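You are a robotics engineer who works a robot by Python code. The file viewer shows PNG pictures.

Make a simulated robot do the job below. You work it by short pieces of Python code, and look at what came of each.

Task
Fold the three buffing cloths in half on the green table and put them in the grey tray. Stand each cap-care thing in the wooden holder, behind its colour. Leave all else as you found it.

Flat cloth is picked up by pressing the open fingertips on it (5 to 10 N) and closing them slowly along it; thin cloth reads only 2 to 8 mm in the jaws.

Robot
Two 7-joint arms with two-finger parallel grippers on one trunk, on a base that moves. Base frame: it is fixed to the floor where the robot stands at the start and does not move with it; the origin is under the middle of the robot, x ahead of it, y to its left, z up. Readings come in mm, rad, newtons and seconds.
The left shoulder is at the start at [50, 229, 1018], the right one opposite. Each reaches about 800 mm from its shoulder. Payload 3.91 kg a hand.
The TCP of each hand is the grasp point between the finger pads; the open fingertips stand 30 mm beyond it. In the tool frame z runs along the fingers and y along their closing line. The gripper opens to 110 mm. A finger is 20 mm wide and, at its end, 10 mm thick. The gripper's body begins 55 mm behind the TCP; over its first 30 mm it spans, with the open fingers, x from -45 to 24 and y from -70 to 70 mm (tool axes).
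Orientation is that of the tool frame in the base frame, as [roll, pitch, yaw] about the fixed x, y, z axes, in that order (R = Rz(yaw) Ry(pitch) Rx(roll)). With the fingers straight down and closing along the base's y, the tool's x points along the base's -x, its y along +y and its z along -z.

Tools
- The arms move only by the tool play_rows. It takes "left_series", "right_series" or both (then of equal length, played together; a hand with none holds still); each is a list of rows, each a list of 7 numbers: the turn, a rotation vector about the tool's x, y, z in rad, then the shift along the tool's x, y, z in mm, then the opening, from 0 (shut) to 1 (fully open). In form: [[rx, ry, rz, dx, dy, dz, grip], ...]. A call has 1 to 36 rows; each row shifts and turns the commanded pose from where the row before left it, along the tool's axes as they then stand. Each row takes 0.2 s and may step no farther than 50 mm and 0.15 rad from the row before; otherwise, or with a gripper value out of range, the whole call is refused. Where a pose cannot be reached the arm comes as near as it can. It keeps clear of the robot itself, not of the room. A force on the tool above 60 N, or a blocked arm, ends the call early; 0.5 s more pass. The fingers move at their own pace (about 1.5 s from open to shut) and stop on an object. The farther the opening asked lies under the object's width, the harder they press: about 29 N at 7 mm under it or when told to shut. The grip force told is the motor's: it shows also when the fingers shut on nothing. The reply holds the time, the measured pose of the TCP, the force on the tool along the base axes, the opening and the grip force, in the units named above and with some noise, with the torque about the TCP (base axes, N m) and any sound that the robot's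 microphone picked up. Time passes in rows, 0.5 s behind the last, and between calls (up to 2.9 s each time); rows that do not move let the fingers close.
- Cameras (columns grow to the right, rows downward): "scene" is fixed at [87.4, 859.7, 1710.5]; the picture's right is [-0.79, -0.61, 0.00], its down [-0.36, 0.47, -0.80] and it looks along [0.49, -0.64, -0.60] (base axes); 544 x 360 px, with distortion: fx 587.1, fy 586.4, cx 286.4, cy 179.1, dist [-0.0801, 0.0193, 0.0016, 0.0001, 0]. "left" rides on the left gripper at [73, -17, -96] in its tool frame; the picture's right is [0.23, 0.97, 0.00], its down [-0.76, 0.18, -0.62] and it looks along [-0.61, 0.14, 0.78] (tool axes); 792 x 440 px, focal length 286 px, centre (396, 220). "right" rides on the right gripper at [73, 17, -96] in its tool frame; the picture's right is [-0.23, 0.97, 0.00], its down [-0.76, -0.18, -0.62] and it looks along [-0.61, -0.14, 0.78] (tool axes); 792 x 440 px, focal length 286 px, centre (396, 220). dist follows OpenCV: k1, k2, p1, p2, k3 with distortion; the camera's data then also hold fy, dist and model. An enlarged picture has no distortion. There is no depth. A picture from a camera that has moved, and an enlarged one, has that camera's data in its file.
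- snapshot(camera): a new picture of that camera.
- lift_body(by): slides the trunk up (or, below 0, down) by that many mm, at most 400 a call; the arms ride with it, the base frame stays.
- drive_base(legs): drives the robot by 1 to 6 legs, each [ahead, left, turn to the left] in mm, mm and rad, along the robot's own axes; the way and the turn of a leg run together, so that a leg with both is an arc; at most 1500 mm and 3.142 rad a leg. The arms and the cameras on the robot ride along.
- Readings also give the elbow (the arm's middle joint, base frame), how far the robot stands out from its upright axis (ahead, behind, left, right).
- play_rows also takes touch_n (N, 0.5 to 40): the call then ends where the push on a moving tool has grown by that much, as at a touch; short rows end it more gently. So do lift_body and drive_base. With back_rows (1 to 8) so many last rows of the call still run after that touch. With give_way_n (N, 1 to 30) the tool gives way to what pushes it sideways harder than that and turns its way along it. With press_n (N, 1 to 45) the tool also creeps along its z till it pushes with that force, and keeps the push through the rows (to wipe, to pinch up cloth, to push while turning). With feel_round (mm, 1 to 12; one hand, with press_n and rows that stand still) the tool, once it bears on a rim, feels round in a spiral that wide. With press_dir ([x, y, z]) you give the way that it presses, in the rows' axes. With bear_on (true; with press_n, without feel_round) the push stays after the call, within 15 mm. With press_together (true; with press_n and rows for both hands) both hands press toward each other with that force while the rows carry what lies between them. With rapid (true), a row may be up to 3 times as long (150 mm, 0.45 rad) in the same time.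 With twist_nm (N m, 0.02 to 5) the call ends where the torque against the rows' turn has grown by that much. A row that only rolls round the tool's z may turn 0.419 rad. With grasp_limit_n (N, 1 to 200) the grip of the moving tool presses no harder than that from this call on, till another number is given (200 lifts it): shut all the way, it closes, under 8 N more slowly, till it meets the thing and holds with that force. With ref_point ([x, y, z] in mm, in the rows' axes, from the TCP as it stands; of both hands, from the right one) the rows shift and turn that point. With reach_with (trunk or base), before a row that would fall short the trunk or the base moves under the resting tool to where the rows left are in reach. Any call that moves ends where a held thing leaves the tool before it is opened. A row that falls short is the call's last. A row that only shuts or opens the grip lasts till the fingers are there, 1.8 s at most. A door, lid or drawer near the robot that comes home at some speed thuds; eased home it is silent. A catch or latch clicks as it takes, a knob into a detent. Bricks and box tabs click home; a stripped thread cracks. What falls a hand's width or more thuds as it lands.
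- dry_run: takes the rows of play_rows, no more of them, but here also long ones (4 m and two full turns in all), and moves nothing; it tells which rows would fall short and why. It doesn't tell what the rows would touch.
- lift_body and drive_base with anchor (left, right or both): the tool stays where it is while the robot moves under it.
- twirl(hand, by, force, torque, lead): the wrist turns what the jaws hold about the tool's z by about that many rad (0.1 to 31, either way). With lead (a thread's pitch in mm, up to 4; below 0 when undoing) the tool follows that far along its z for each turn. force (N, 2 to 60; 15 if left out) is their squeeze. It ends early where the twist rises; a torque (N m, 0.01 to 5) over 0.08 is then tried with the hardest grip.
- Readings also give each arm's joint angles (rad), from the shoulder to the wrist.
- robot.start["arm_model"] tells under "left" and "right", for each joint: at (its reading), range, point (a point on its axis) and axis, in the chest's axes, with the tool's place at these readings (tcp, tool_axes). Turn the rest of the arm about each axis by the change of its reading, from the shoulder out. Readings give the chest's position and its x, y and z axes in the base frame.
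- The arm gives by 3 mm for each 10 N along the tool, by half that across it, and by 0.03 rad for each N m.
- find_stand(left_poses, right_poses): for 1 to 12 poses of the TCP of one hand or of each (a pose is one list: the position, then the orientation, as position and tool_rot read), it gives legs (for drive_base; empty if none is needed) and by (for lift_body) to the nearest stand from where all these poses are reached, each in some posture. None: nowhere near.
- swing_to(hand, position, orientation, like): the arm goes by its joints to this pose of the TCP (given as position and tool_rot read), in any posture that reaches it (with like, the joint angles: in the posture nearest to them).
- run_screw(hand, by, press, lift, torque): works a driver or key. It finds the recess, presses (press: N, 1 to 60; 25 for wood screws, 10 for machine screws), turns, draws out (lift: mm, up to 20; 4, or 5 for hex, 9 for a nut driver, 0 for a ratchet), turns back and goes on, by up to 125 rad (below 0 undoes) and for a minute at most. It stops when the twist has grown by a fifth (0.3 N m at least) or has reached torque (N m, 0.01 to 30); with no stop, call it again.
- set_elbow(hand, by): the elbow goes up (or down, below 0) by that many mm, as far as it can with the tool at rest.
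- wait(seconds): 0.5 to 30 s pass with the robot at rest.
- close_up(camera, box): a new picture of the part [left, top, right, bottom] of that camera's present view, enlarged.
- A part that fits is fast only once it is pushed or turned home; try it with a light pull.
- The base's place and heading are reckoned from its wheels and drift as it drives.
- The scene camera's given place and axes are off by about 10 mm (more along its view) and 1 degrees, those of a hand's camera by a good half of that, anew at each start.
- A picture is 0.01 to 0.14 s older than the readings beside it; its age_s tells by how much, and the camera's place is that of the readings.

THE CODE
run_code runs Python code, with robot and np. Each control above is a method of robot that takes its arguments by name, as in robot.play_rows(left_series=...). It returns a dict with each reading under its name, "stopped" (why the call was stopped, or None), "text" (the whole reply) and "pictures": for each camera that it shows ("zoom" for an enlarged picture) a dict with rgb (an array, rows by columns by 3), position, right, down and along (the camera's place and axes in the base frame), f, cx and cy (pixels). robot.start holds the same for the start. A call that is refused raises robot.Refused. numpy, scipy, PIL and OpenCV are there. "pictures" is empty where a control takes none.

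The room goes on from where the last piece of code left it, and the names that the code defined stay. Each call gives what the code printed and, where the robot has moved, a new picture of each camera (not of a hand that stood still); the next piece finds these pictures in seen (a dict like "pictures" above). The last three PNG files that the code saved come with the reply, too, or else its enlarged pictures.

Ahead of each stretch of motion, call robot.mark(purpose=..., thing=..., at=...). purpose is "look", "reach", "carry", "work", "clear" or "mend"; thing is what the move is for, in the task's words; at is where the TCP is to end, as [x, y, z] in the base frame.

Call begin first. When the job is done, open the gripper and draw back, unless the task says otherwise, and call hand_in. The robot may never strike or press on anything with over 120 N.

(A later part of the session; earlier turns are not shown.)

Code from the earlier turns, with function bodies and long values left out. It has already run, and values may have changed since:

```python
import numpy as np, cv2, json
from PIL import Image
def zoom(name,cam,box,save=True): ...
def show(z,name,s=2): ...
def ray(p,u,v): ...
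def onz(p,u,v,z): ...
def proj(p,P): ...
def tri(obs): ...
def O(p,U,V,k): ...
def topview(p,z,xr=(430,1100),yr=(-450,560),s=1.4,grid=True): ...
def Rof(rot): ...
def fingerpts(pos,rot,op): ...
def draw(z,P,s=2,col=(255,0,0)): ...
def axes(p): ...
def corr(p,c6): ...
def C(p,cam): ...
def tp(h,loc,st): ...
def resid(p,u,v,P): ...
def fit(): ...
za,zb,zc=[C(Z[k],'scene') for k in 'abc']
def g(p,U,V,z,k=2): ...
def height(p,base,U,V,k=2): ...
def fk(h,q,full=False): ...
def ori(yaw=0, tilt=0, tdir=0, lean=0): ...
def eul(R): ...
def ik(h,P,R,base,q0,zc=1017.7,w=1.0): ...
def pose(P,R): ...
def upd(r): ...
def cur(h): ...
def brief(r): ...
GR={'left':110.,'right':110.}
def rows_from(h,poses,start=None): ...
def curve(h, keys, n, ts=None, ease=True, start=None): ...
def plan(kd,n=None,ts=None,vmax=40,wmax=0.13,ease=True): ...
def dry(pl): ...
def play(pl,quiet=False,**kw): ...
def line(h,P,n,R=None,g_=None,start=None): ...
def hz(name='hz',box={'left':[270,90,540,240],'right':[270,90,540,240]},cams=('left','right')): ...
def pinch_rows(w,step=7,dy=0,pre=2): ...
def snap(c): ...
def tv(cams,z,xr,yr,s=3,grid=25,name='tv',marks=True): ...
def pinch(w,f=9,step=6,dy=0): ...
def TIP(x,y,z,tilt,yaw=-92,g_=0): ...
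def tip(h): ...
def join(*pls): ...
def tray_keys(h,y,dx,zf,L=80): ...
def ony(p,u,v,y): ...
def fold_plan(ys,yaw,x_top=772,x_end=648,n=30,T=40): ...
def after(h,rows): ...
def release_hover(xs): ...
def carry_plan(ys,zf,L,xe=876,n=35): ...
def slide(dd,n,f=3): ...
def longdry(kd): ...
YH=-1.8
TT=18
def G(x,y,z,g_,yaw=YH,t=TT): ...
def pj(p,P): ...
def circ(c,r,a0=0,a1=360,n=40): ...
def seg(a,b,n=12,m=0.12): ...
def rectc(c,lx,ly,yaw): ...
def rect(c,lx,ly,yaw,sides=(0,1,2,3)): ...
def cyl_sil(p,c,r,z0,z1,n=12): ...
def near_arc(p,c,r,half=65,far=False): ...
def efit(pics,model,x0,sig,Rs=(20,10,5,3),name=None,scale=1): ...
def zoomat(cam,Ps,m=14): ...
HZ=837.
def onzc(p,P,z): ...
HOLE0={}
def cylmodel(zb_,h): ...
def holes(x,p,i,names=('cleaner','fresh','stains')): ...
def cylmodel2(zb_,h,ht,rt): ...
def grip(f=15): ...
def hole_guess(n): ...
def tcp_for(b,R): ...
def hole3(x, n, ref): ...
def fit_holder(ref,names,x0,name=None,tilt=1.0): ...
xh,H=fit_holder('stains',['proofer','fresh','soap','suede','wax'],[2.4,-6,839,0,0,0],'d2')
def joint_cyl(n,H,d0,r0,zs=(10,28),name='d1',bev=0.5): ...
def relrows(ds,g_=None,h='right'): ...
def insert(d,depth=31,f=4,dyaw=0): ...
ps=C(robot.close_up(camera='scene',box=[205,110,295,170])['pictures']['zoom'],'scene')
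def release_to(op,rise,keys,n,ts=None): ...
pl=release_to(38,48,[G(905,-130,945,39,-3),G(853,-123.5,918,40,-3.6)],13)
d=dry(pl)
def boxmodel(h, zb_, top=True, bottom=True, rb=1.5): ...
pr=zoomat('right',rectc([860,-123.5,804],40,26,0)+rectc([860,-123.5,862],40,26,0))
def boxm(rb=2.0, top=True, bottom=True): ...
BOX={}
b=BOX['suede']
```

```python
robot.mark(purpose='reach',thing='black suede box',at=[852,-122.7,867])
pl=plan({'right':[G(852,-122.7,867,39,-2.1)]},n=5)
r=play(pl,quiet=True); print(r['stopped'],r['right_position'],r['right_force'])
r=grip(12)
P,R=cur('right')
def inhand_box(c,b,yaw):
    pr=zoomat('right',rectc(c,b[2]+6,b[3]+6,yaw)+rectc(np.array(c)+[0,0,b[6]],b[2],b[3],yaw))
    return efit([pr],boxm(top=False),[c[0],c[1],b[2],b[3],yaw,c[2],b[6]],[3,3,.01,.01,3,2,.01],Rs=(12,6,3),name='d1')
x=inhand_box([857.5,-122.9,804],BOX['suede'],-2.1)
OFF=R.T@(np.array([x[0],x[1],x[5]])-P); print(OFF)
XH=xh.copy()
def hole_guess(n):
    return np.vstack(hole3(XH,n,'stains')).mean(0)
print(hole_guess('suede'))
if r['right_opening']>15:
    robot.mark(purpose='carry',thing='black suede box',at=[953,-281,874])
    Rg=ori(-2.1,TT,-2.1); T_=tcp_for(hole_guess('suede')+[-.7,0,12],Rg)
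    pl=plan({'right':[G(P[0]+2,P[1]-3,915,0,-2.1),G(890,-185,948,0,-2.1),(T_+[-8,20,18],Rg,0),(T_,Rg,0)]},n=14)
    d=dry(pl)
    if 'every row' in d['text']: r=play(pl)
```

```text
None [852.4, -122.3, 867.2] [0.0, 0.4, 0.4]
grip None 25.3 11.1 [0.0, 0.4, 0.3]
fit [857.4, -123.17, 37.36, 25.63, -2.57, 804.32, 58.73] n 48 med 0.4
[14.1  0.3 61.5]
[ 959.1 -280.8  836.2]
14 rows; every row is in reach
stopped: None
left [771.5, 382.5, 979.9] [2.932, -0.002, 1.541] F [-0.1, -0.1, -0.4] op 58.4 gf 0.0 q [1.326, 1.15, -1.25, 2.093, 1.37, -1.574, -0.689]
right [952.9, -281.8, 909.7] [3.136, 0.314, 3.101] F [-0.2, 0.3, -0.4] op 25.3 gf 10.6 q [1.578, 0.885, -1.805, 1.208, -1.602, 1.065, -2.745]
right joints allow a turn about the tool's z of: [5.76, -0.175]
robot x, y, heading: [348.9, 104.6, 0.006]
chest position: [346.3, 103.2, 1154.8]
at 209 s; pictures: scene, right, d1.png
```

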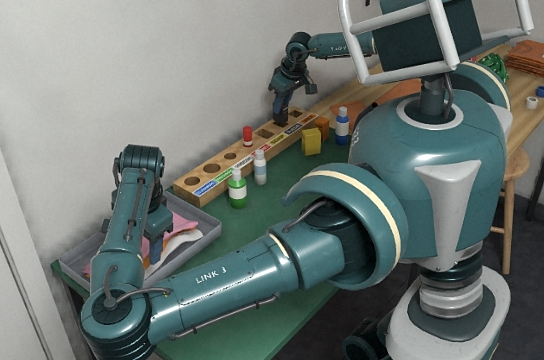

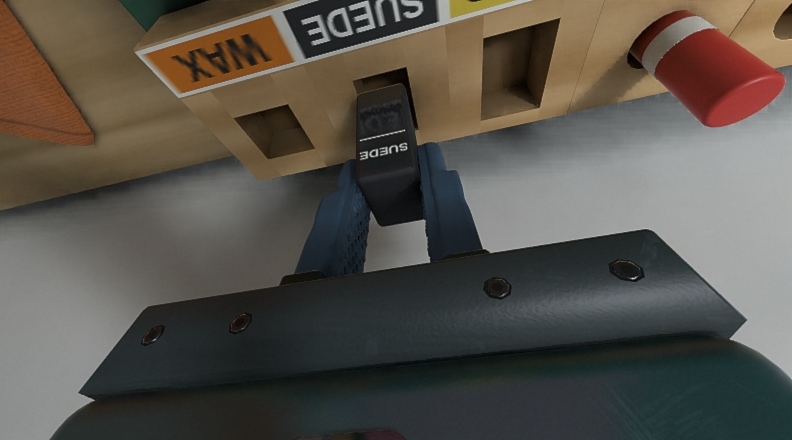

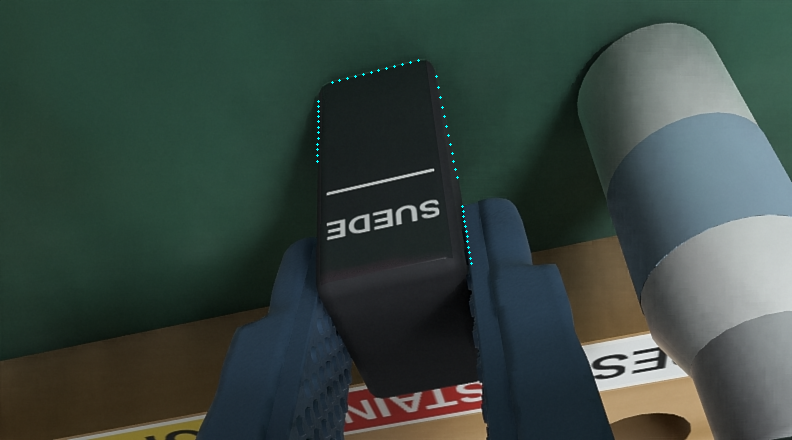

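```python
def joint_box(n,H,d0,b,yawh,yawb,name='d1',rb=2.0):
    Hs=np.array([*HOLE0[n][:2],HZ]); lx,ly=HOLE0[n][2:4]
    ph=zoomat('right',rectc(H,lx,ly,yawh)+[H+d0+[-b[2]/2,0,35]],8); ps=zoomat('scene',[Hs+[0,0,-10],Hs+[0,0,55]],4)
    bm=boxm(rb,top=False)
    def m(x,p,i):
        Hh=(H,Hs)[i]+(np.r_[x[4:6],0] if i==0 else np.r_[x[6:8],0]); c=Hh+x[:3]; yh=(yawh,-1.74)[i]
        o=bm([c[0],c[1],b[2],b[3],yh+x[3],c[2],b[6]],p,i)
        o=[q if abs(q[0,2]-q[-1,2])<1 else q[:8] for q in o]
        q=rectc(Hh,lx,ly,yh)
        if i==0: o+=[seg(q[3],q[0]),seg(q[0],q[0]+(q[1]-q[0])*.3,6),seg(q[3],q[3]+(q[2]-q[3])*.3,6)]
        else: o+=[seg(q[3],q[0]),seg(q[3],q[3]+(q[2]-q[3])*.8)]
        return o
    x=efit([ph,ps],m,[*d0,yawb-yawh,0,0,0,0],[5,5,5,2,1,1,1,1],Rs=(8,4,3,2),name=name)
    return x[:4]
xh2,H=fit_holder('suede',['soap','wax'],[*(hole_guess('suede')[:2]-HOLE0['suede'][:2]),836.3,-.4,0,-.4],None,tilt=.3); print('hole',H)
P,R=cur('right'); B=P+R@OFF; print(B-H)
d=joint_box('suede',H,B-H,BOX['suede'],-1.74+xh2[3],-2.4)
```

```text
fit [2.6, -5.67, 836.74, -0.27, 0.29, -0.25] n 96 med 0.47
hole [ 959.2 -280.9  836.7]
[-0.7 -0.5 10.1]
fit [-0.48, -0.31, 9.81, 0.1, 0.02, -0.09, 0.23, -0.14] n 121 med 0.15
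at 209 s; pictures: d1.png
```

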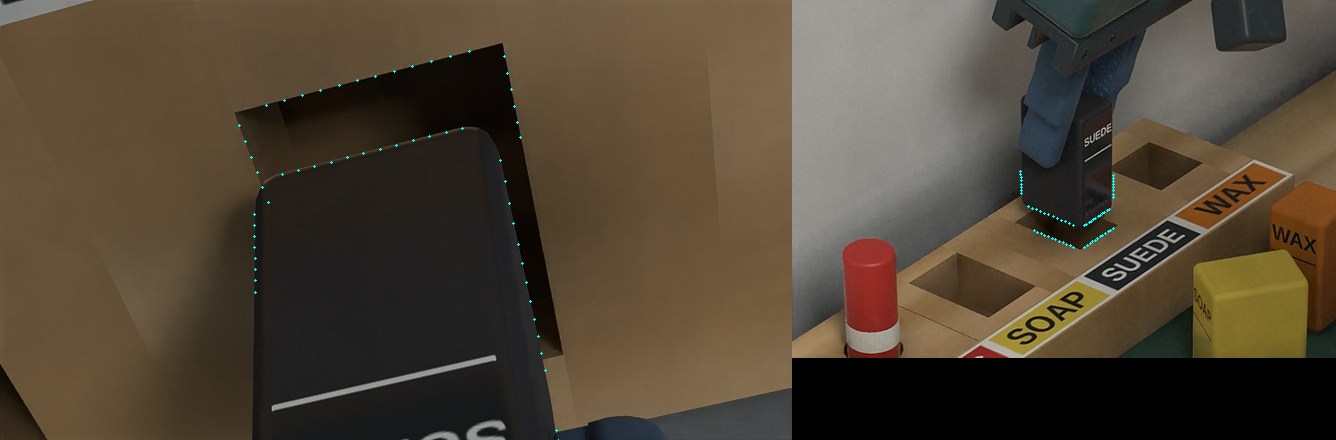

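```python
r=insert(d,depth=29)
ps=C(robot.close_up(camera='scene',box=[235,90,325,150])['pictures']['zoom'],'scene'); show(ps,'d3',1.5)
```

```text
stopped in row 11 (right hand): the force on the tool changed by as much as was asked; the commanded pose now lies on the row's line, as far along as the tool got [953.8, -280.8, 874.7] [0.3, 0.3, 0.8] [-0.07, 0.07, 0.02] sunk 25.2
at 212 s; pictures: scene, right, d3.png
```

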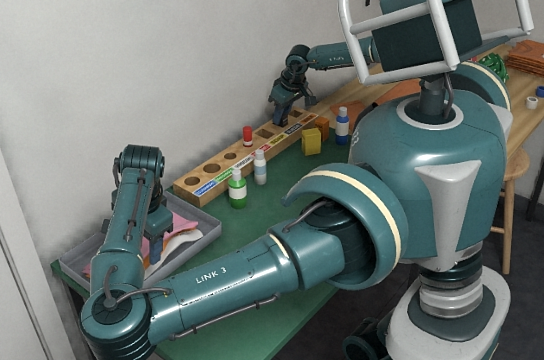

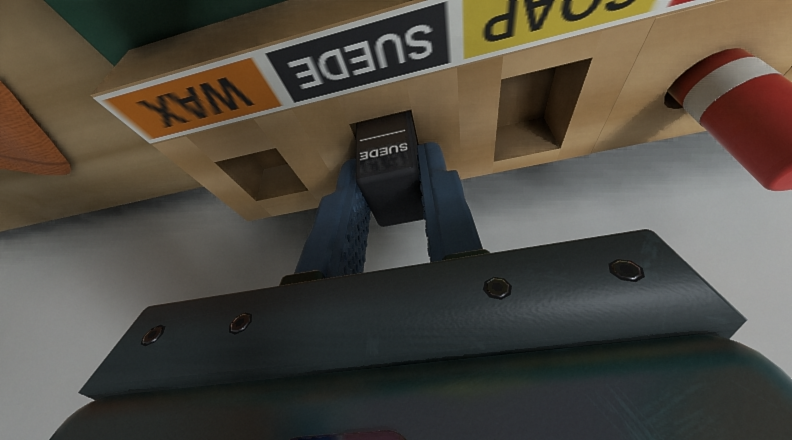

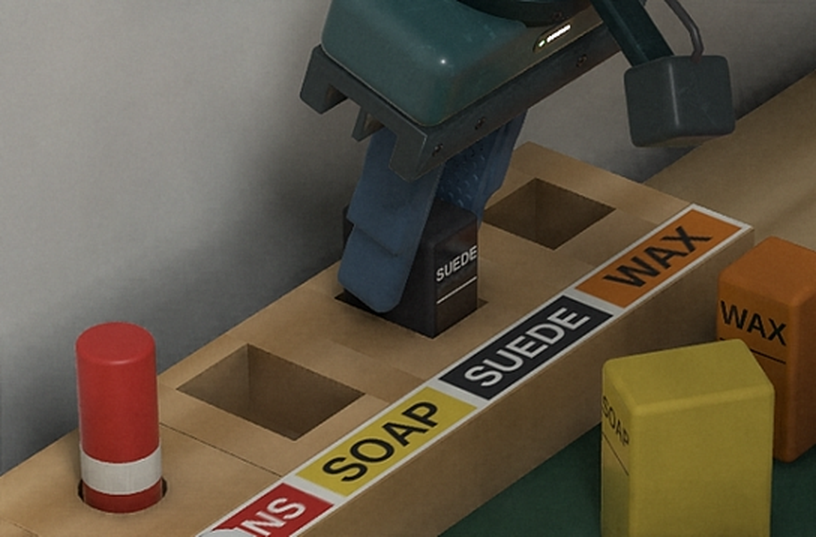

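```python
robot.mark(purpose='clear',thing='black suede box',at=[953,-281,920])
pl=release_to(40,42,[G(880,-318,958,48),G(790,-347,952,54)],14)
d=dry(pl)
if 'every row' in d['text']:
    r=play(pl)
    pr=zoomat('right',[[775,-348,800],[800,-348,912]],10)
    x=efit([pr],cylmodel(804,60),[796,-348,17.6],[9,9,1],Rs=(25,10,4,3),name='d1',scale=1.5)
    xs=efit([zb],lambda x,p,i:cyl_sil(p,x,x[2],812,870)+[near_arc(p,[x[0],x[1],803],x[2]-.3)],[794,-344.5,17.6],[9,9,3],Rs=(4,3,2))
```

```text
16 rows; every row is in reach
stopped: None
left [771.3, 382.5, 980.1] [2.932, -0.002, 1.541] F [0.3, 0.2, -0.5] op 58.4 gf 0.2 q [1.326, 1.15, -1.25, 2.093, 1.37, -1.574, -0.689]
right [789.8, -346.9, 953.2] [-3.137, 0.318, 3.114] F [0.3, 0.3, 0.3] op 52.2 gf 0.1 q [1.676, 1.485, -1.751, 1.85, -1.717, 1.206, -2.717]
right joints allow a turn about the tool's z of: [5.585, -0.175]
robot x, y, heading: [348.9, 104.6, 0.006]
chest position: [346.1, 103.2, 1154.8]
fit [793.71, -345.63, 18.11] n 44 med 0.48
fit [793.89, -342.59, 17.68] n 44 med 0.25
at 216 s; pictures: scene, right, d1.png
```

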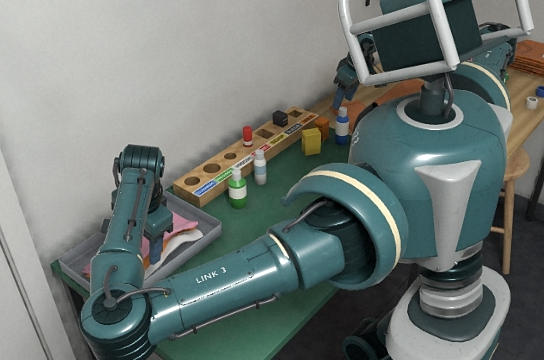

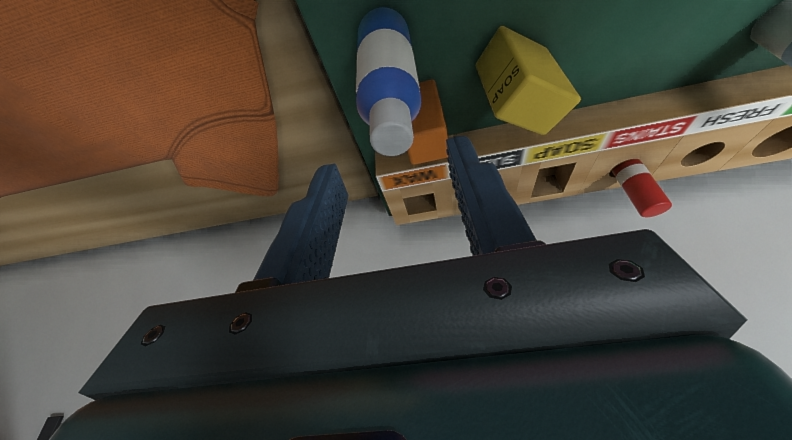

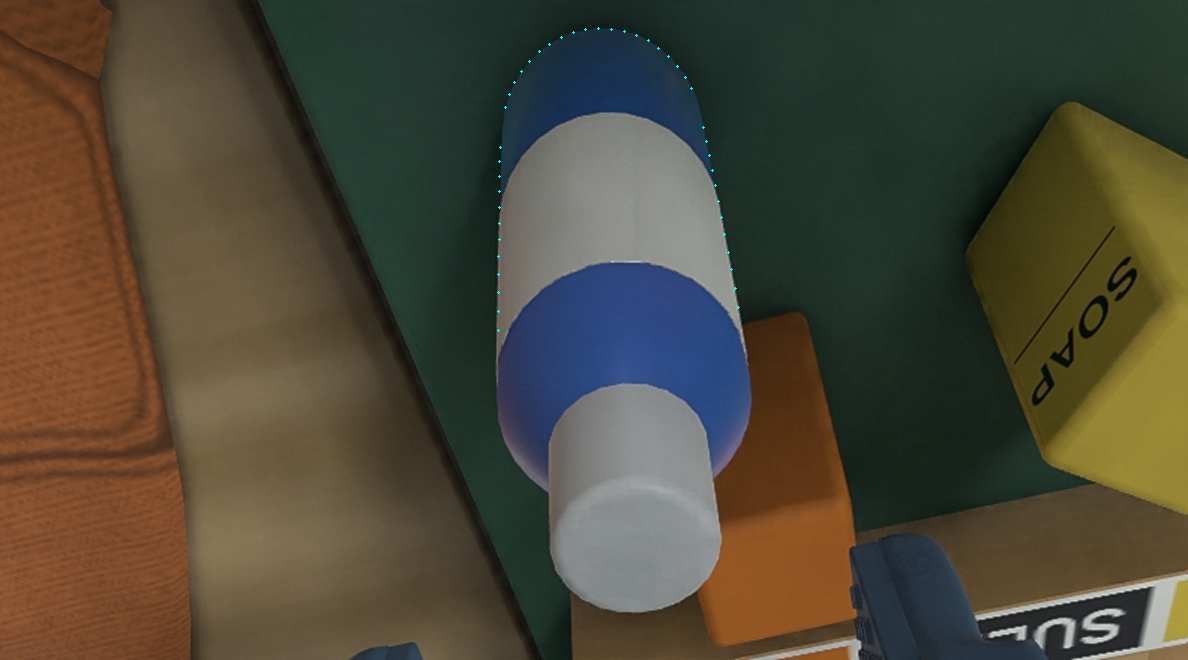

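```python
def pick_cyl(c,rad,op,zt=873,f=15,hs=30):
    global OFF
    pl=plan({'right':[G(c[0]-3.5,c[1],zt,op)]},n=6)
    r=play(pl,quiet=True); print(r['stopped'],r['right_position'],r['right_force'])
    r=grip(f); P,R=cur('right')
    pr=zoomat('right',[[c[0]-rad,c[1]-rad,798],[c[0]-rad,c[1]+rad,798],[c[0],c[1],845]])
    x=efit([pr],lambda x,p,i:cyl_sil(p,x,rad,x[2]+6,x[2]+hs)+[near_arc(p,[x[0],x[1],x[2]+.5],rad-.3)],[c[0],P[1],804.3],[3,3,1],Rs=(15,6,3),name='d1')
    OFF=R.T@(x-P); print(OFF); return r
robot.mark(purpose='reach',thing='blue cleaner bottle',at=[789,-345.6,873])
r=pick_cyl([792.7,-345.6],17.75,53)
if r['right_opening']>28:
    robot.mark(purpose='carry',thing='blue cleaner bottle',at=[967,65,881])
    Rg=ori(YH,TT,YH); T_=tcp_for(hole_guess('cleaner')+[-.5,0,13],Rg); P=cur('right')[0]
    pl=plan({'right':[G(P[0]+2,P[1]+3,935,0),G(830,-255,985,0),G(930,-20,985,0),(T_+[-4,-10,28],Rg,0),(T_,Rg,0)]},n=23)
    d=dry(pl)
    if 'every row' in d['text']: r=play(pl)
```

```text
None [789.3, -345.8, 872.7] [0.1, 0.4, 0.3]
grip None 34.7 13.2 [0.2, 0.4, 0.2]
fit [794.3, -346.35, 802.53] n 44 med 0.07
[16.2 -0.2 68.7]
23 rows; every row is in reach
stopped: None
left [771.5, 382.5, 979.9] [2.932, -0.002, 1.541] F [0.0, 0.4, -0.1] op 58.4 gf 0.0 q [1.342, 1.15, -1.257, 2.093, 1.379, -1.578, -0.689]
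right [967.6, 65.3, 918.0] [-3.14, 0.31, 3.112] F [0.0, 0.4, -0.5] op 34.7 gf 13.2 q [1.564, 0.145, -1.758, 1.035, -1.742, 1.227, -2.157]
right joints allow a turn about the tool's z of: [5.236, -0.698]
robot x, y, heading: [348.9, 104.6, 0.006]
chest position: [346.6, 103.5, 1151.7]
at 223 s; pictures: scene, right, d1.png
```

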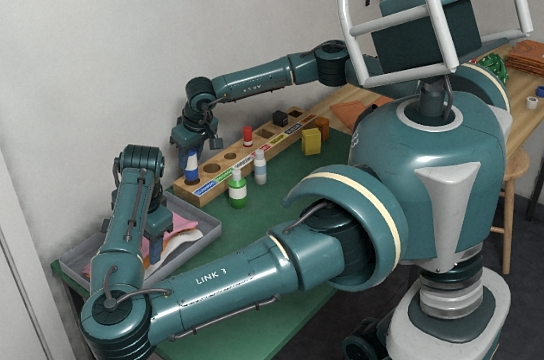

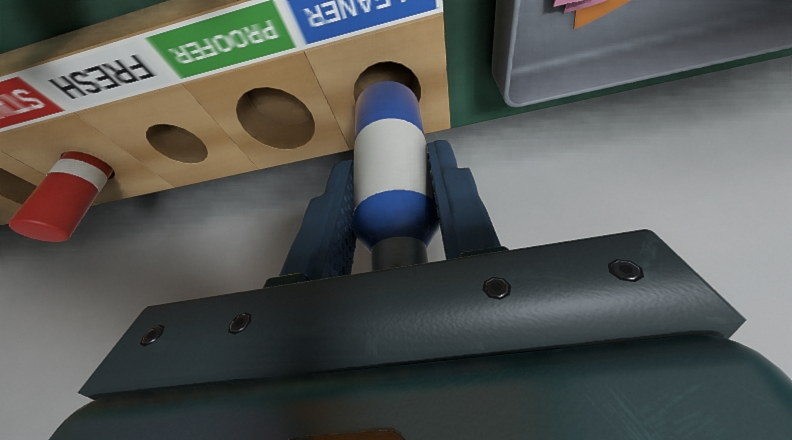

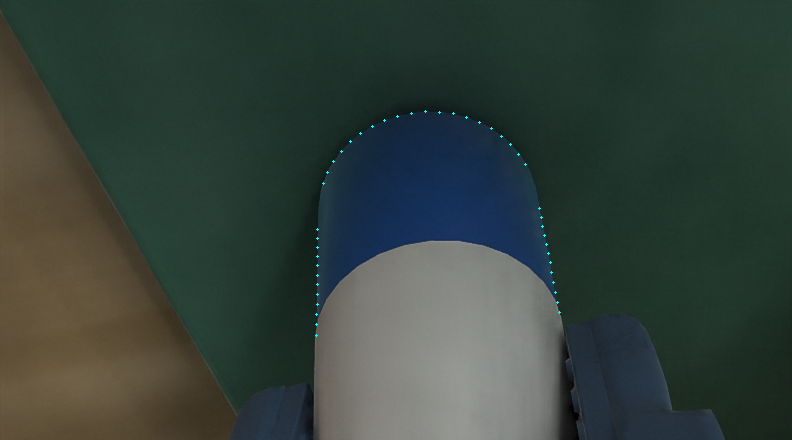

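```python
xh2,H=fit_holder('cleaner',['proofer','fresh'],[*(hole_guess('cleaner')[:2]-HOLE0['cleaner'][:2]),836.5,-.4,0,-.4],None,tilt=.3)
P,R=cur('right'); B=P+R@OFF
print(xh2,H,B)
d=joint_cyl('cleaner',H,B-H,17.75)
print(d)
```

```text
fit [4.3, -4.35, 836.97, -0.31, 0.2, 0.05] n 80 med 0.48
[  4.3  -4.3 837.   -0.3   0.2   0. ] [971.2  66.3 837. ] [973.1  64.8 847.6]
fit [1.01, -1.18, 11.94, 17.5, -0.06, -0.07, 0.17, -0.02] n 128 med 0.03
[ 1.  -1.2 11.9]
at 223 s; pictures: d1.png
```

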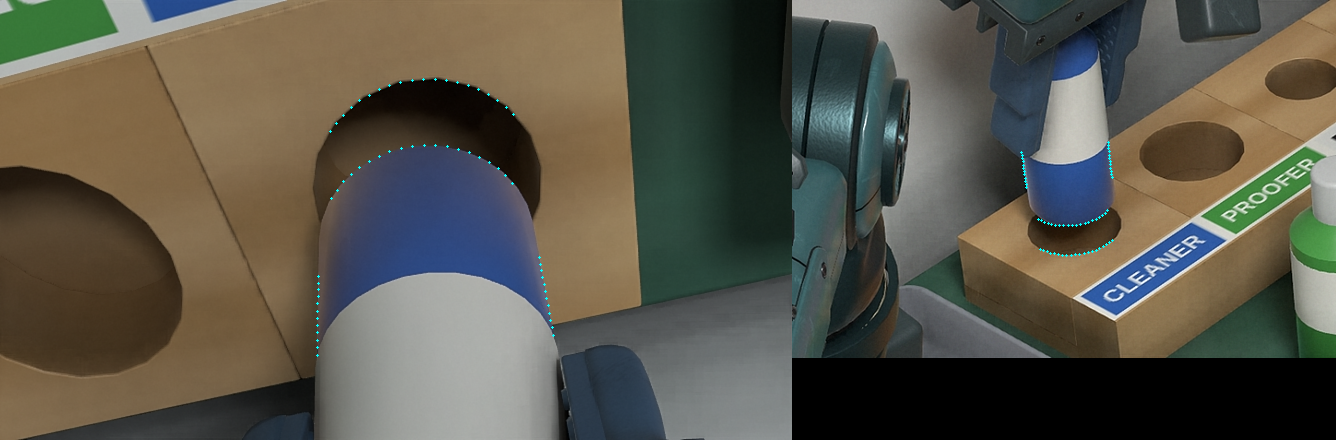

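```python
P,R=cur('right')
robot.mark(purpose='carry',thing='blue cleaner bottle',at=[float(P[0]-d[0]),float(P[1]-d[1]),float(P[2]-d[2]-26)])
r=insert(d,depth=29)
print(r['text'][:900])
```

```text
stopped in row 11 (right hand): the force on the tool changed by as much as was asked; the commanded pose now lies on the row's line, as far along as the tool got [966.1, 66.6, 880.9] [0.2, 0.6, 0.8] [-0.09, 0.04, 0.01] sunk 25.2
time_s: 226.5
left_position: [771.3, 382.6, 979.9]
left_tool_rot: [2.932, -0.002, 1.541]
left_force: [0.1, 0.0, -0.4]
left_torque: [0.01, -0.01, 0.01]
left_opening: 58.4
left_grasp_force: 0.0
left_joint angles: [1.342, 1.15, -1.257, 2.093, 1.379, -1.578, -0.689]
left_elbow: [536.9, 608.0, 1124.9]
right_position: [966.1, 66.6, 880.9]
right_tool_rot: [-3.14, 0.31, 3.112]
right_force: [0.2, 0.6, 0.8]
right_torque: [-0.09, 0.04, 0.01]
right_opening: 34.7
right_grasp_force: 12.8
right_joint angles: [1.504, 0.127, -1.784, 1.005, -1.775, 1.169, -2.149]
right_elbow: [705.9, -143.7, 1127.1]
right joints allow a turn about the tool's z of: [5.236, -0.873]
trunk travel left (down, up): [-372.0, 131.0]
robot x, y, heading: [348.9, 104.6, 0.006]
stands out: [650.0, 300.0, 570.0, 320.0]
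chest position: [346.4, 103.6, 1151.7]
chest axes: [[1.0, 0.0027, 0.0], [-0.0027, 1.0, 0.0], [0.0, 0.0, 1.0]]
stoppe
at 226 s; pictures: scene, right
```

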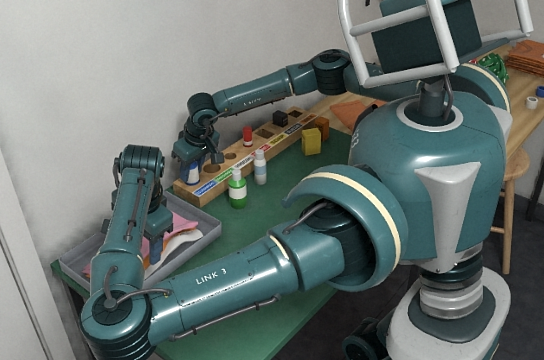

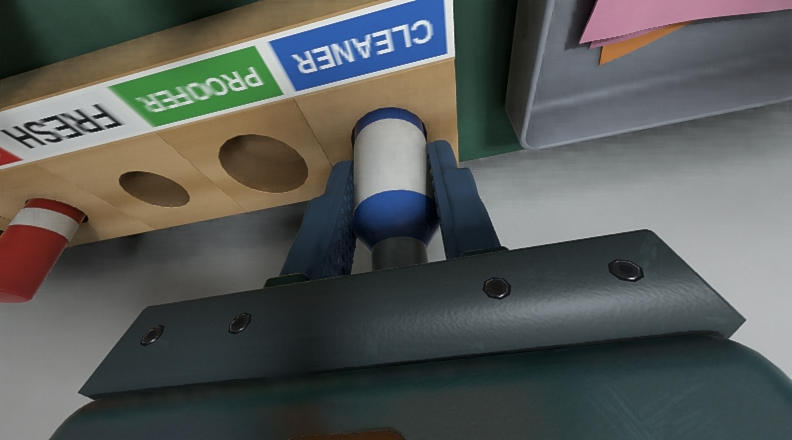

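```python
robot.mark(purpose='clear',thing='blue cleaner bottle',at=[966,66.6,953])
pl=release_to(51,72,[G(915,52,958,56),G(846.5,35,948,59)],12)
print(dry(pl))
rw=pl['right_series']
print(np.round(rw,2))
```

```text
14 rows; every row is in reach
{'stopped': None, 'text': 'every row is in reach', 'every row is in reach': '', 'pictures': {}}
[[  0.    0.    0.    0.    0.    0.    0.5]
 [  0.    0.    0.    0.    0.    0.    0.5]
 [  0.    0.    0.   -3.5  -0.  -10.8   0.5]
 [  0.    0.    0.   -6.4  -0.  -20.    0.5]
 [  0.    0.    0.   -6.6  -0.  -20.6   0.5]
 [  0.    0.    0.   -4.3  -0.  -13.5   0.5]
 [ -0.   -0.    0.    0.2  -0.6  -5.4   0.5]
 [ -0.   -0.    0.   15.2  -5.4  -7.4   0.5]
 [ -0.   -0.    0.   21.8  -7.4  -8.4   0.5]
 [ -0.   -0.    0.   18.1  -5.7  -5.8   0.5]
 [  0.    0.    0.   17.6  -5.2  -4.1   0.5]
 [  0.    0.    0.   18.1  -5.1  -2.8   0.5]
 [  0.    0.    0.   14.8  -3.9  -1.3   0.5]
 [  0.    0.    0.    7.5  -1.9  -0.3   0.5]]
at 226 s; pictures: scene
```

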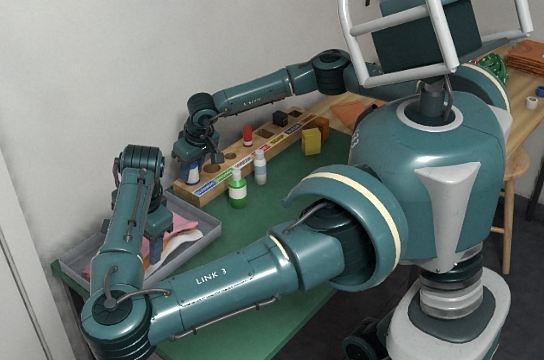

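```python
rw=pl['right_series']
r=play({'right_series':rw[:2]},quiet=True) if False else None
robot.mark(purpose='reach',thing='green proofer bottle',at=[846.5,35,873])
r=play(pl,quiet=True); print(r['stopped'],r['right_position'],r['right_force'],r['right_opening'])
c=[850,35]
pr=zoomat('right',[[c[0]-25,c[1]-25,798],[c[0]-25,c[1]+25,798],[c[0],c[1],905]])
xg=efit([pr],cylmodel(804,60),[c[0],c[1],20.9],[9,9,1],Rs=(25,10,4,3),name='d1')
print(xg)
```

```text
None [845.9, 35.4, 948.3] [0.0, 0.2, 0.5] 58.2
fit [848.3, 35.48, 21.07] n 44 med 0.02
[848.3  35.5  21.1]
at 230 s; pictures: scene, right, d1.png
```

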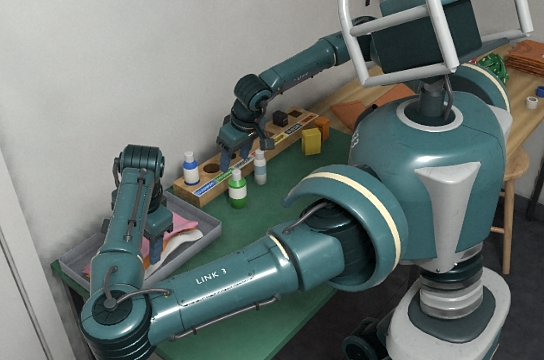

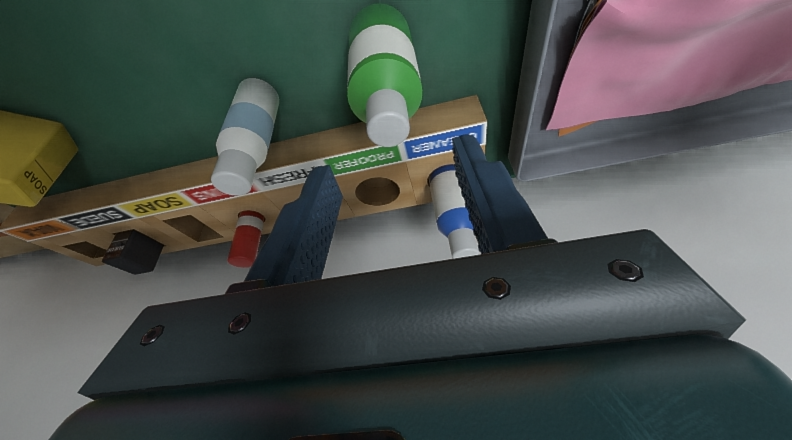

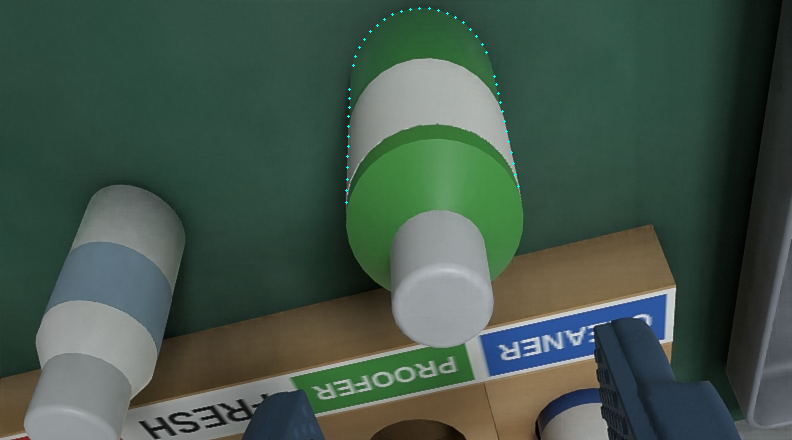

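```python
robot.mark(purpose='reach',thing='green proofer bottle',at=[844.8,35.5,870])
r=pick_cyl(xg[:2],21.0,59,zt=870,f=15)
print(r['right_opening'],r['right_grasp_force'],r['right_force'])
```

```text
None [845.3, 35.6, 869.5] [0.1, 0.3, 0.4]
grip None 40.9 14.2 [0.1, 0.6, 0.4]
fit [850.03, 34.73, 800.66] n 44 med 0.03
[16.3 -0.7 67.3]
40.9 14.2 [0.1, 0.6, 0.4]
at 233 s; pictures: scene, right, d1.png
```

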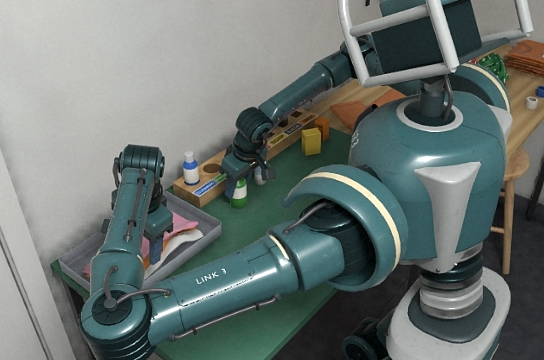

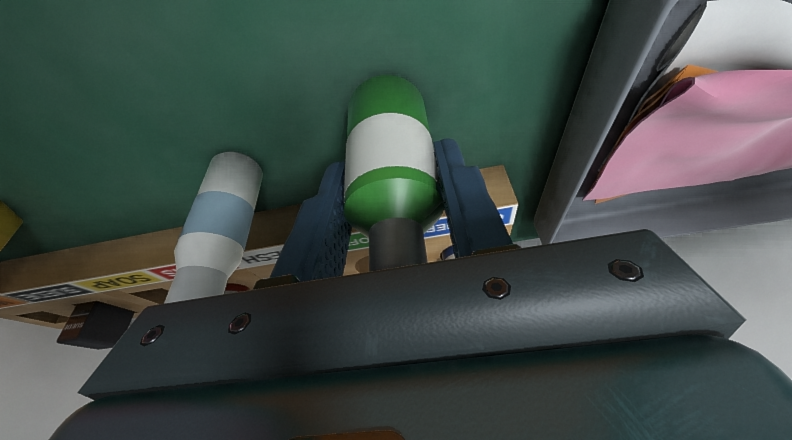

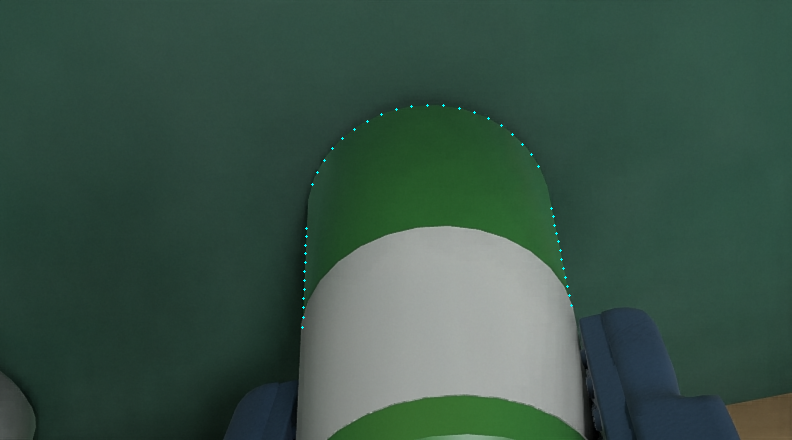

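```python
P,R=cur('right'); c=xg[:2]; rad=20.6
pr=zoomat('right',[[c[0]-rad,c[1]-rad,798],[c[0]-rad,c[1]+rad,798],[c[0],c[1],845]])
x=efit([pr],lambda x,p,i:cyl_sil(p,x,rad,x[2]+6,x[2]+30)+[near_arc(p,[x[0],x[1],x[2]+.5],rad-.3)],[c[0],P[1],804.3],[3,3,1],Rs=(15,6,3))
OFF=R.T@(x-P); print(OFF,HOLE0['proofer'])
Hg=np.vstack(hole3(xh2,'proofer','cleaner')).mean(0); print(Hg,hole_guess('proofer'))
Rr=ori(-1.8,18,-1.8)
T=tcp_for([Hg[0],Hg[1],849],Rr); print(T)
g0=GR['right']
keys=[G(P[0]+4,P[1]-1,P[2]+36,g0),G(P[0]+40,P[1]-14,T[2]+8,g0),G(T[0]-25,T[1]+5,T[2]+7,g0),G(*T,g0)]
pl=plan({'right':keys},n=11); dry(pl)
cv=curve('right',keys,11)
print(np.round([k[0] for k in cv]))
```

```text
fit [848.24, 35.12, 803.12] n 44 med 0.02
[17.3 -0.4 64.4] [964.7   1.6  22.1]
[969.2  -2.7 836.7] [969.9  -4.  836.7]
[965.8  -2.2 915.6]
11 rows; every row is in reach
[[845.  36. 878.]
 [847.  35. 893.]
 [850.  35. 907.]
 [862.  30. 917.]
 [880.  24. 923.]
 [896.  18. 924.]
 [913.  12. 923.]
 [929.   6. 923.]
 [946.   2. 922.]
 [959.  -1. 918.]
 [966.  -2. 916.]]
at 233 s; pictures: scene, 431_zoom.png
```

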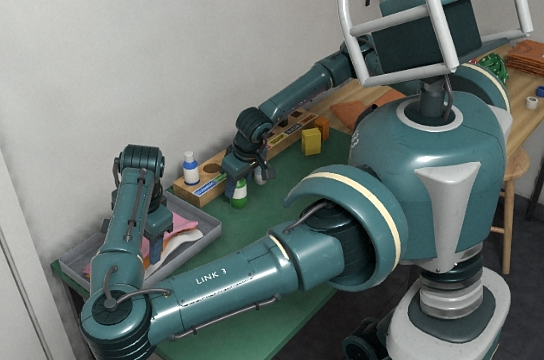

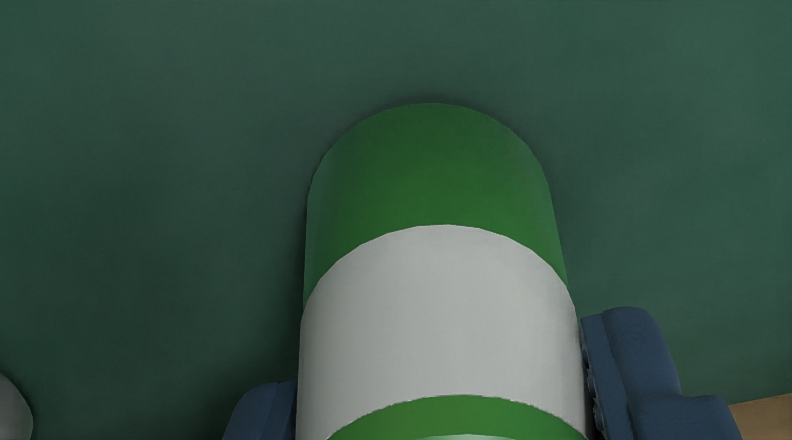

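```python
robot.mark(purpose='carry',thing='green proofer bottle',at=[float(T[0]),float(T[1]),float(T[2]-38)])
r=play(pl,quiet=True); print(r['stopped'],r['right_position'],r['right_force'],r['right_opening'])
xh3,H=fit_holder('proofer',['fresh'],[*(Hg[:2]-HOLE0['proofer'][:2]),836.7,-.4,0,0],None,tilt=.3)
P,R=cur('right'); B=P+R@OFF
print(xh3,H,B)
d=joint_cyl('proofer',H,B-H,20.6)
print(d)
```

```text
None [965.1, -2.9, 915.9] [0.0, 0.3, -0.5] 40.7
fit [3.77, -5.44, 836.6, -0.01, 0.24, 0.13] n 40 med 0.31
[  3.8  -5.4 836.6  -0.    0.2   0.1] [968.5  -3.8 836.6] [968.5  -3.4 849.3]
fit [-0.69, 0.62, 13.29, 20.47, 0.32, 0.01, 0.32, -0.15] n 127 med 0.06
[-0.7  0.6 13.3]
at 236 s; pictures: scene, right, d1.png
```

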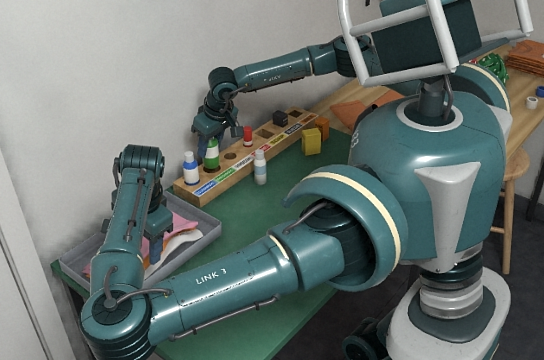

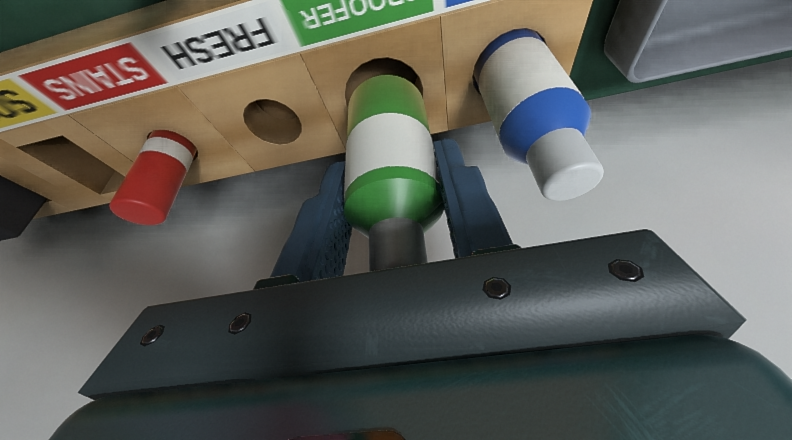

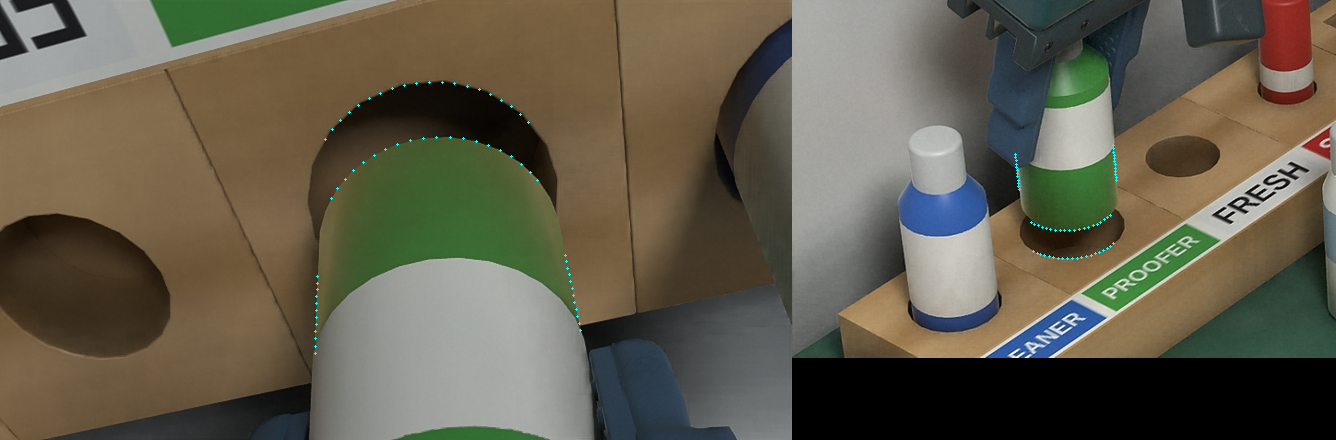

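```python
r=insert(d,depth=29)
```

```text
stopped in row 11 (right hand): the force on the tool changed by as much as was asked; the commanded pose now lies on the row's line, as far along as the tool got [966.2, -3.0, 877.8] [0.2, 0.1, 0.9] [-0.06, 0.05, 0.01] sunk 24.8
at 239 s; pictures: scene, right
```

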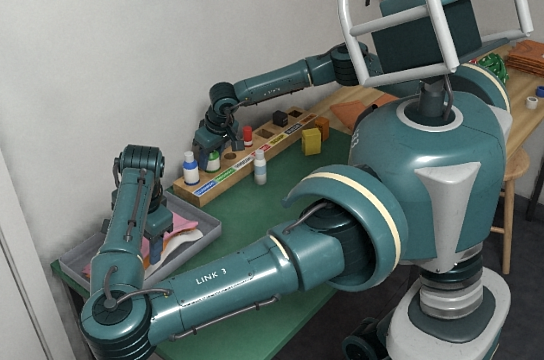

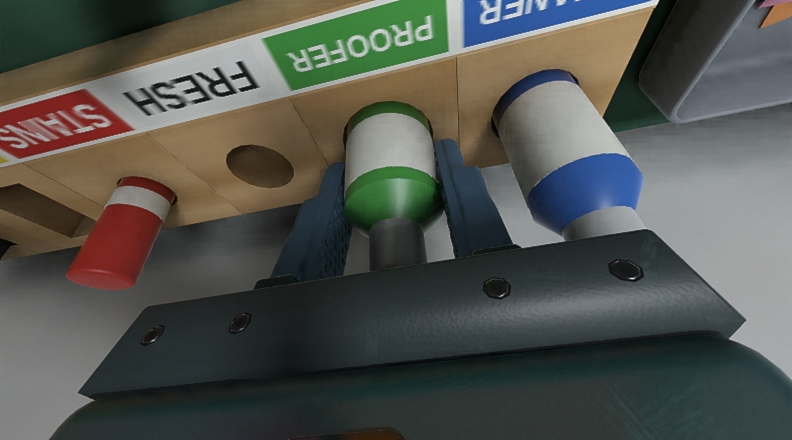

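```python
pl=release_to(52,70,[G(915,-35,953,50),G(858.5,-69,944,47)],12)
dry(pl)
robot.mark(purpose='reach',thing='white fresh bottle',at=[858.5,-69,870])
r=play(pl,quiet=True); print(r['stopped'],r['right_position'],r['right_force'],r['right_opening'])
c=[862,-69]
pr=zoomat('right',[[c[0]-22,c[1]-22,798],[c[0]-22,c[1]+22,798],[c[0],c[1],900]])
xw=efit([pr],cylmodel(803.5,55),[c[0],c[1],15],[9,9,1],Rs=(25,10,4,3),name='d1')
print(xw,HOLE0['fresh'])
```

```text
14 rows; every row is in reach
None [857.4, -68.9, 943.6] [0.2, 0.4, 0.4] 48.8
fit [861.46, -67.22, 15.16] n 44 med 0.07
[861.5 -67.2  15.2] [962.6 -67.5  16.3]
at 242 s; pictures: scene, right, d1.png
```

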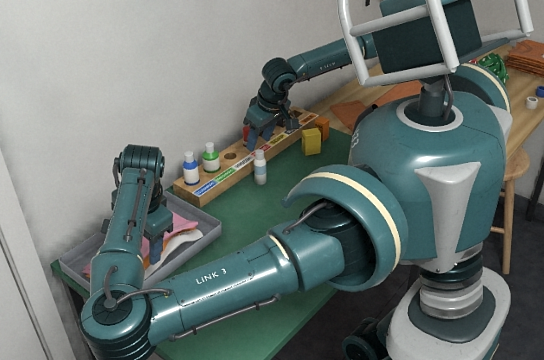

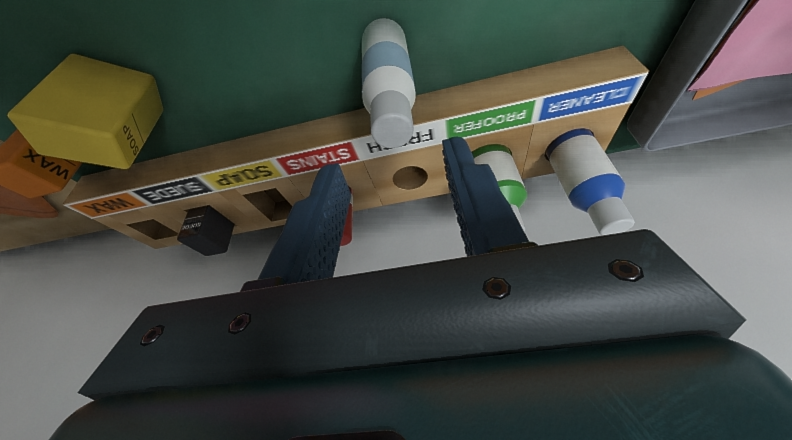

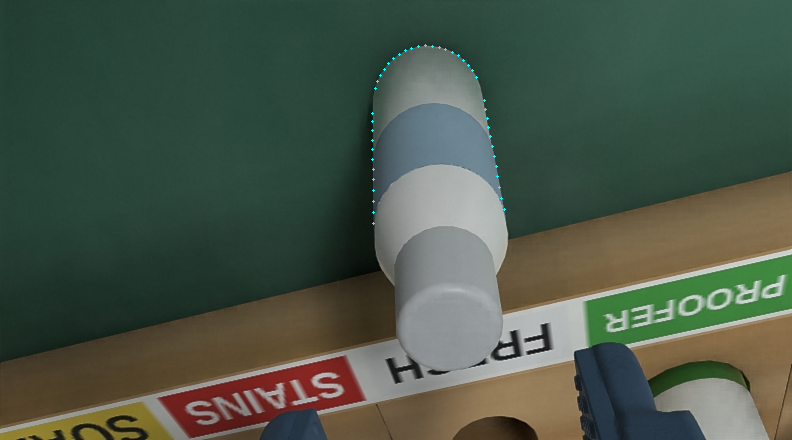

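```python
robot.mark(purpose='reach',thing='white fresh bottle',at=[858,-67.2,869])
r=pick_cyl(xw[:2],14.85,47,zt=869,f=15)
print(r['right_opening'],r['right_grasp_force'],r['right_force'])
P,R=cur('right')
Hg=np.vstack(hole3(xh3,'fresh','proofer')).mean(0); print(Hg,hole_guess('fresh'))
T=tcp_for([Hg[0],Hg[1],849],Rr); print(T)
g0=GR['right']
keys=[G(P[0]+2,P[1],P[2]+36,g0),G(P[0]+32,P[1]-1,T[2]+8,g0),G(T[0]-25,T[1]+1,T[2]+7,g0),G(*T,g0)]
pl=plan({'right':keys},n=10); dry(pl)
print(np.round([k[0] for k in curve('right',keys,10)]))
```

```text
None [858.4, -67.2, 869.0] [0.5, 0.0, 0.5]
grip None 29.2 12.7 [0.1, 0.2, 0.5]
fit [860.45, -66.93, 805.0] n 44 med 0.25
[17.4  0.  61.5]
29.2 12.7 [0.1, 0.2, 0.5]
[966.8 -72.9 836.3] [967.1 -73.1 836.5]
[964.3 -72.9 912.9]
10 rows; every row is in reach
[[858. -67. 877.]
 [859. -67. 892.]
 [861. -67. 906.]
 [874. -67. 917.]
 [893. -68. 921.]
 [910. -69. 921.]
 [927. -71. 920.]
 [944. -72. 919.]
 [958. -73. 915.]
 [964. -73. 913.]]
at 245 s; pictures: scene, right, d1.png
```

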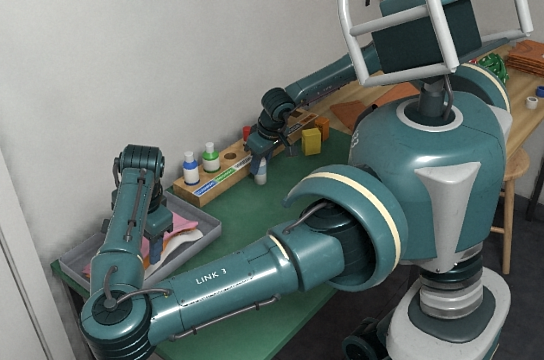

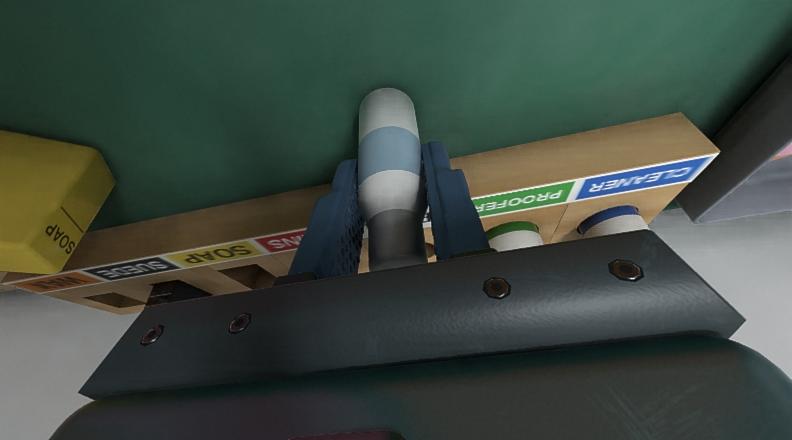

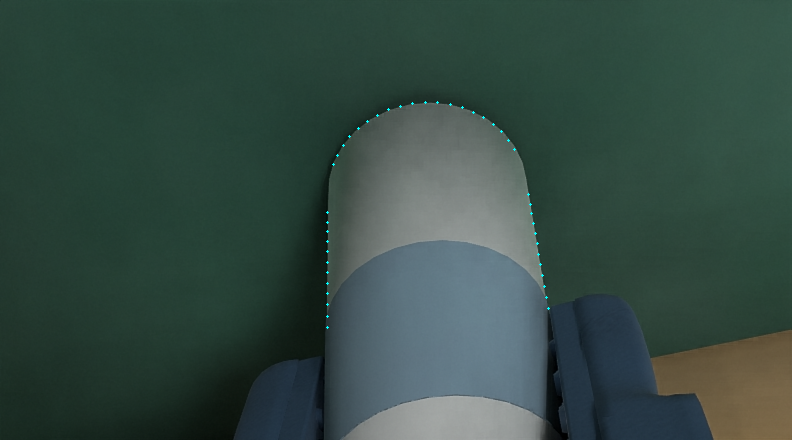

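```python
T=T+[-.5,0,1.5]
keys=[G(P[0]+2,P[1],P[2]+36,g0),G(P[0]+32,P[1]-1,T[2]+8,g0),G(T[0]-25,T[1]+1,T[2]+7,g0),G(*T,g0)]
pl=plan({'right':keys},n=10)
robot.mark(purpose='carry',thing='white fresh bottle',at=[float(T[0]),float(T[1]),float(T[2]-38)])
r=play(pl,quiet=True); print(r['stopped'],r['right_position'],r['right_force'],r['right_opening'])
xh4,H=fit_holder('fresh',['soap'],[*(Hg[:2]-HOLE0['fresh'][:2]),836.5,-.3,0,0],None,tilt=.3)
P,R=cur('right'); B=P+R@OFF
print(xh4,H,B,Hg)
d=joint_cyl('fresh',Hg,B-Hg,14.85)
print(d)
```

```text
None [963.1, -72.7, 914.8] [0.1, 0.5, 0.0] 29.2
fit [2.99, -4.46, 837.87, -0.32, 0.24, -0.22] n 48 med 0.01
[  3.   -4.5 837.9  -0.3   0.2  -0.2] [965.6 -71.9 837.9] [965.7 -72.7 850.9] [966.8 -72.9 836.3]
fit [0.17, 0.33, 12.77, 15.03, -0.08, -0.38, -0.09, -0.45] n 127 med 0.06
[ 0.2  0.3 12.8]
at 247 s; pictures: scene, right, d1.png
```

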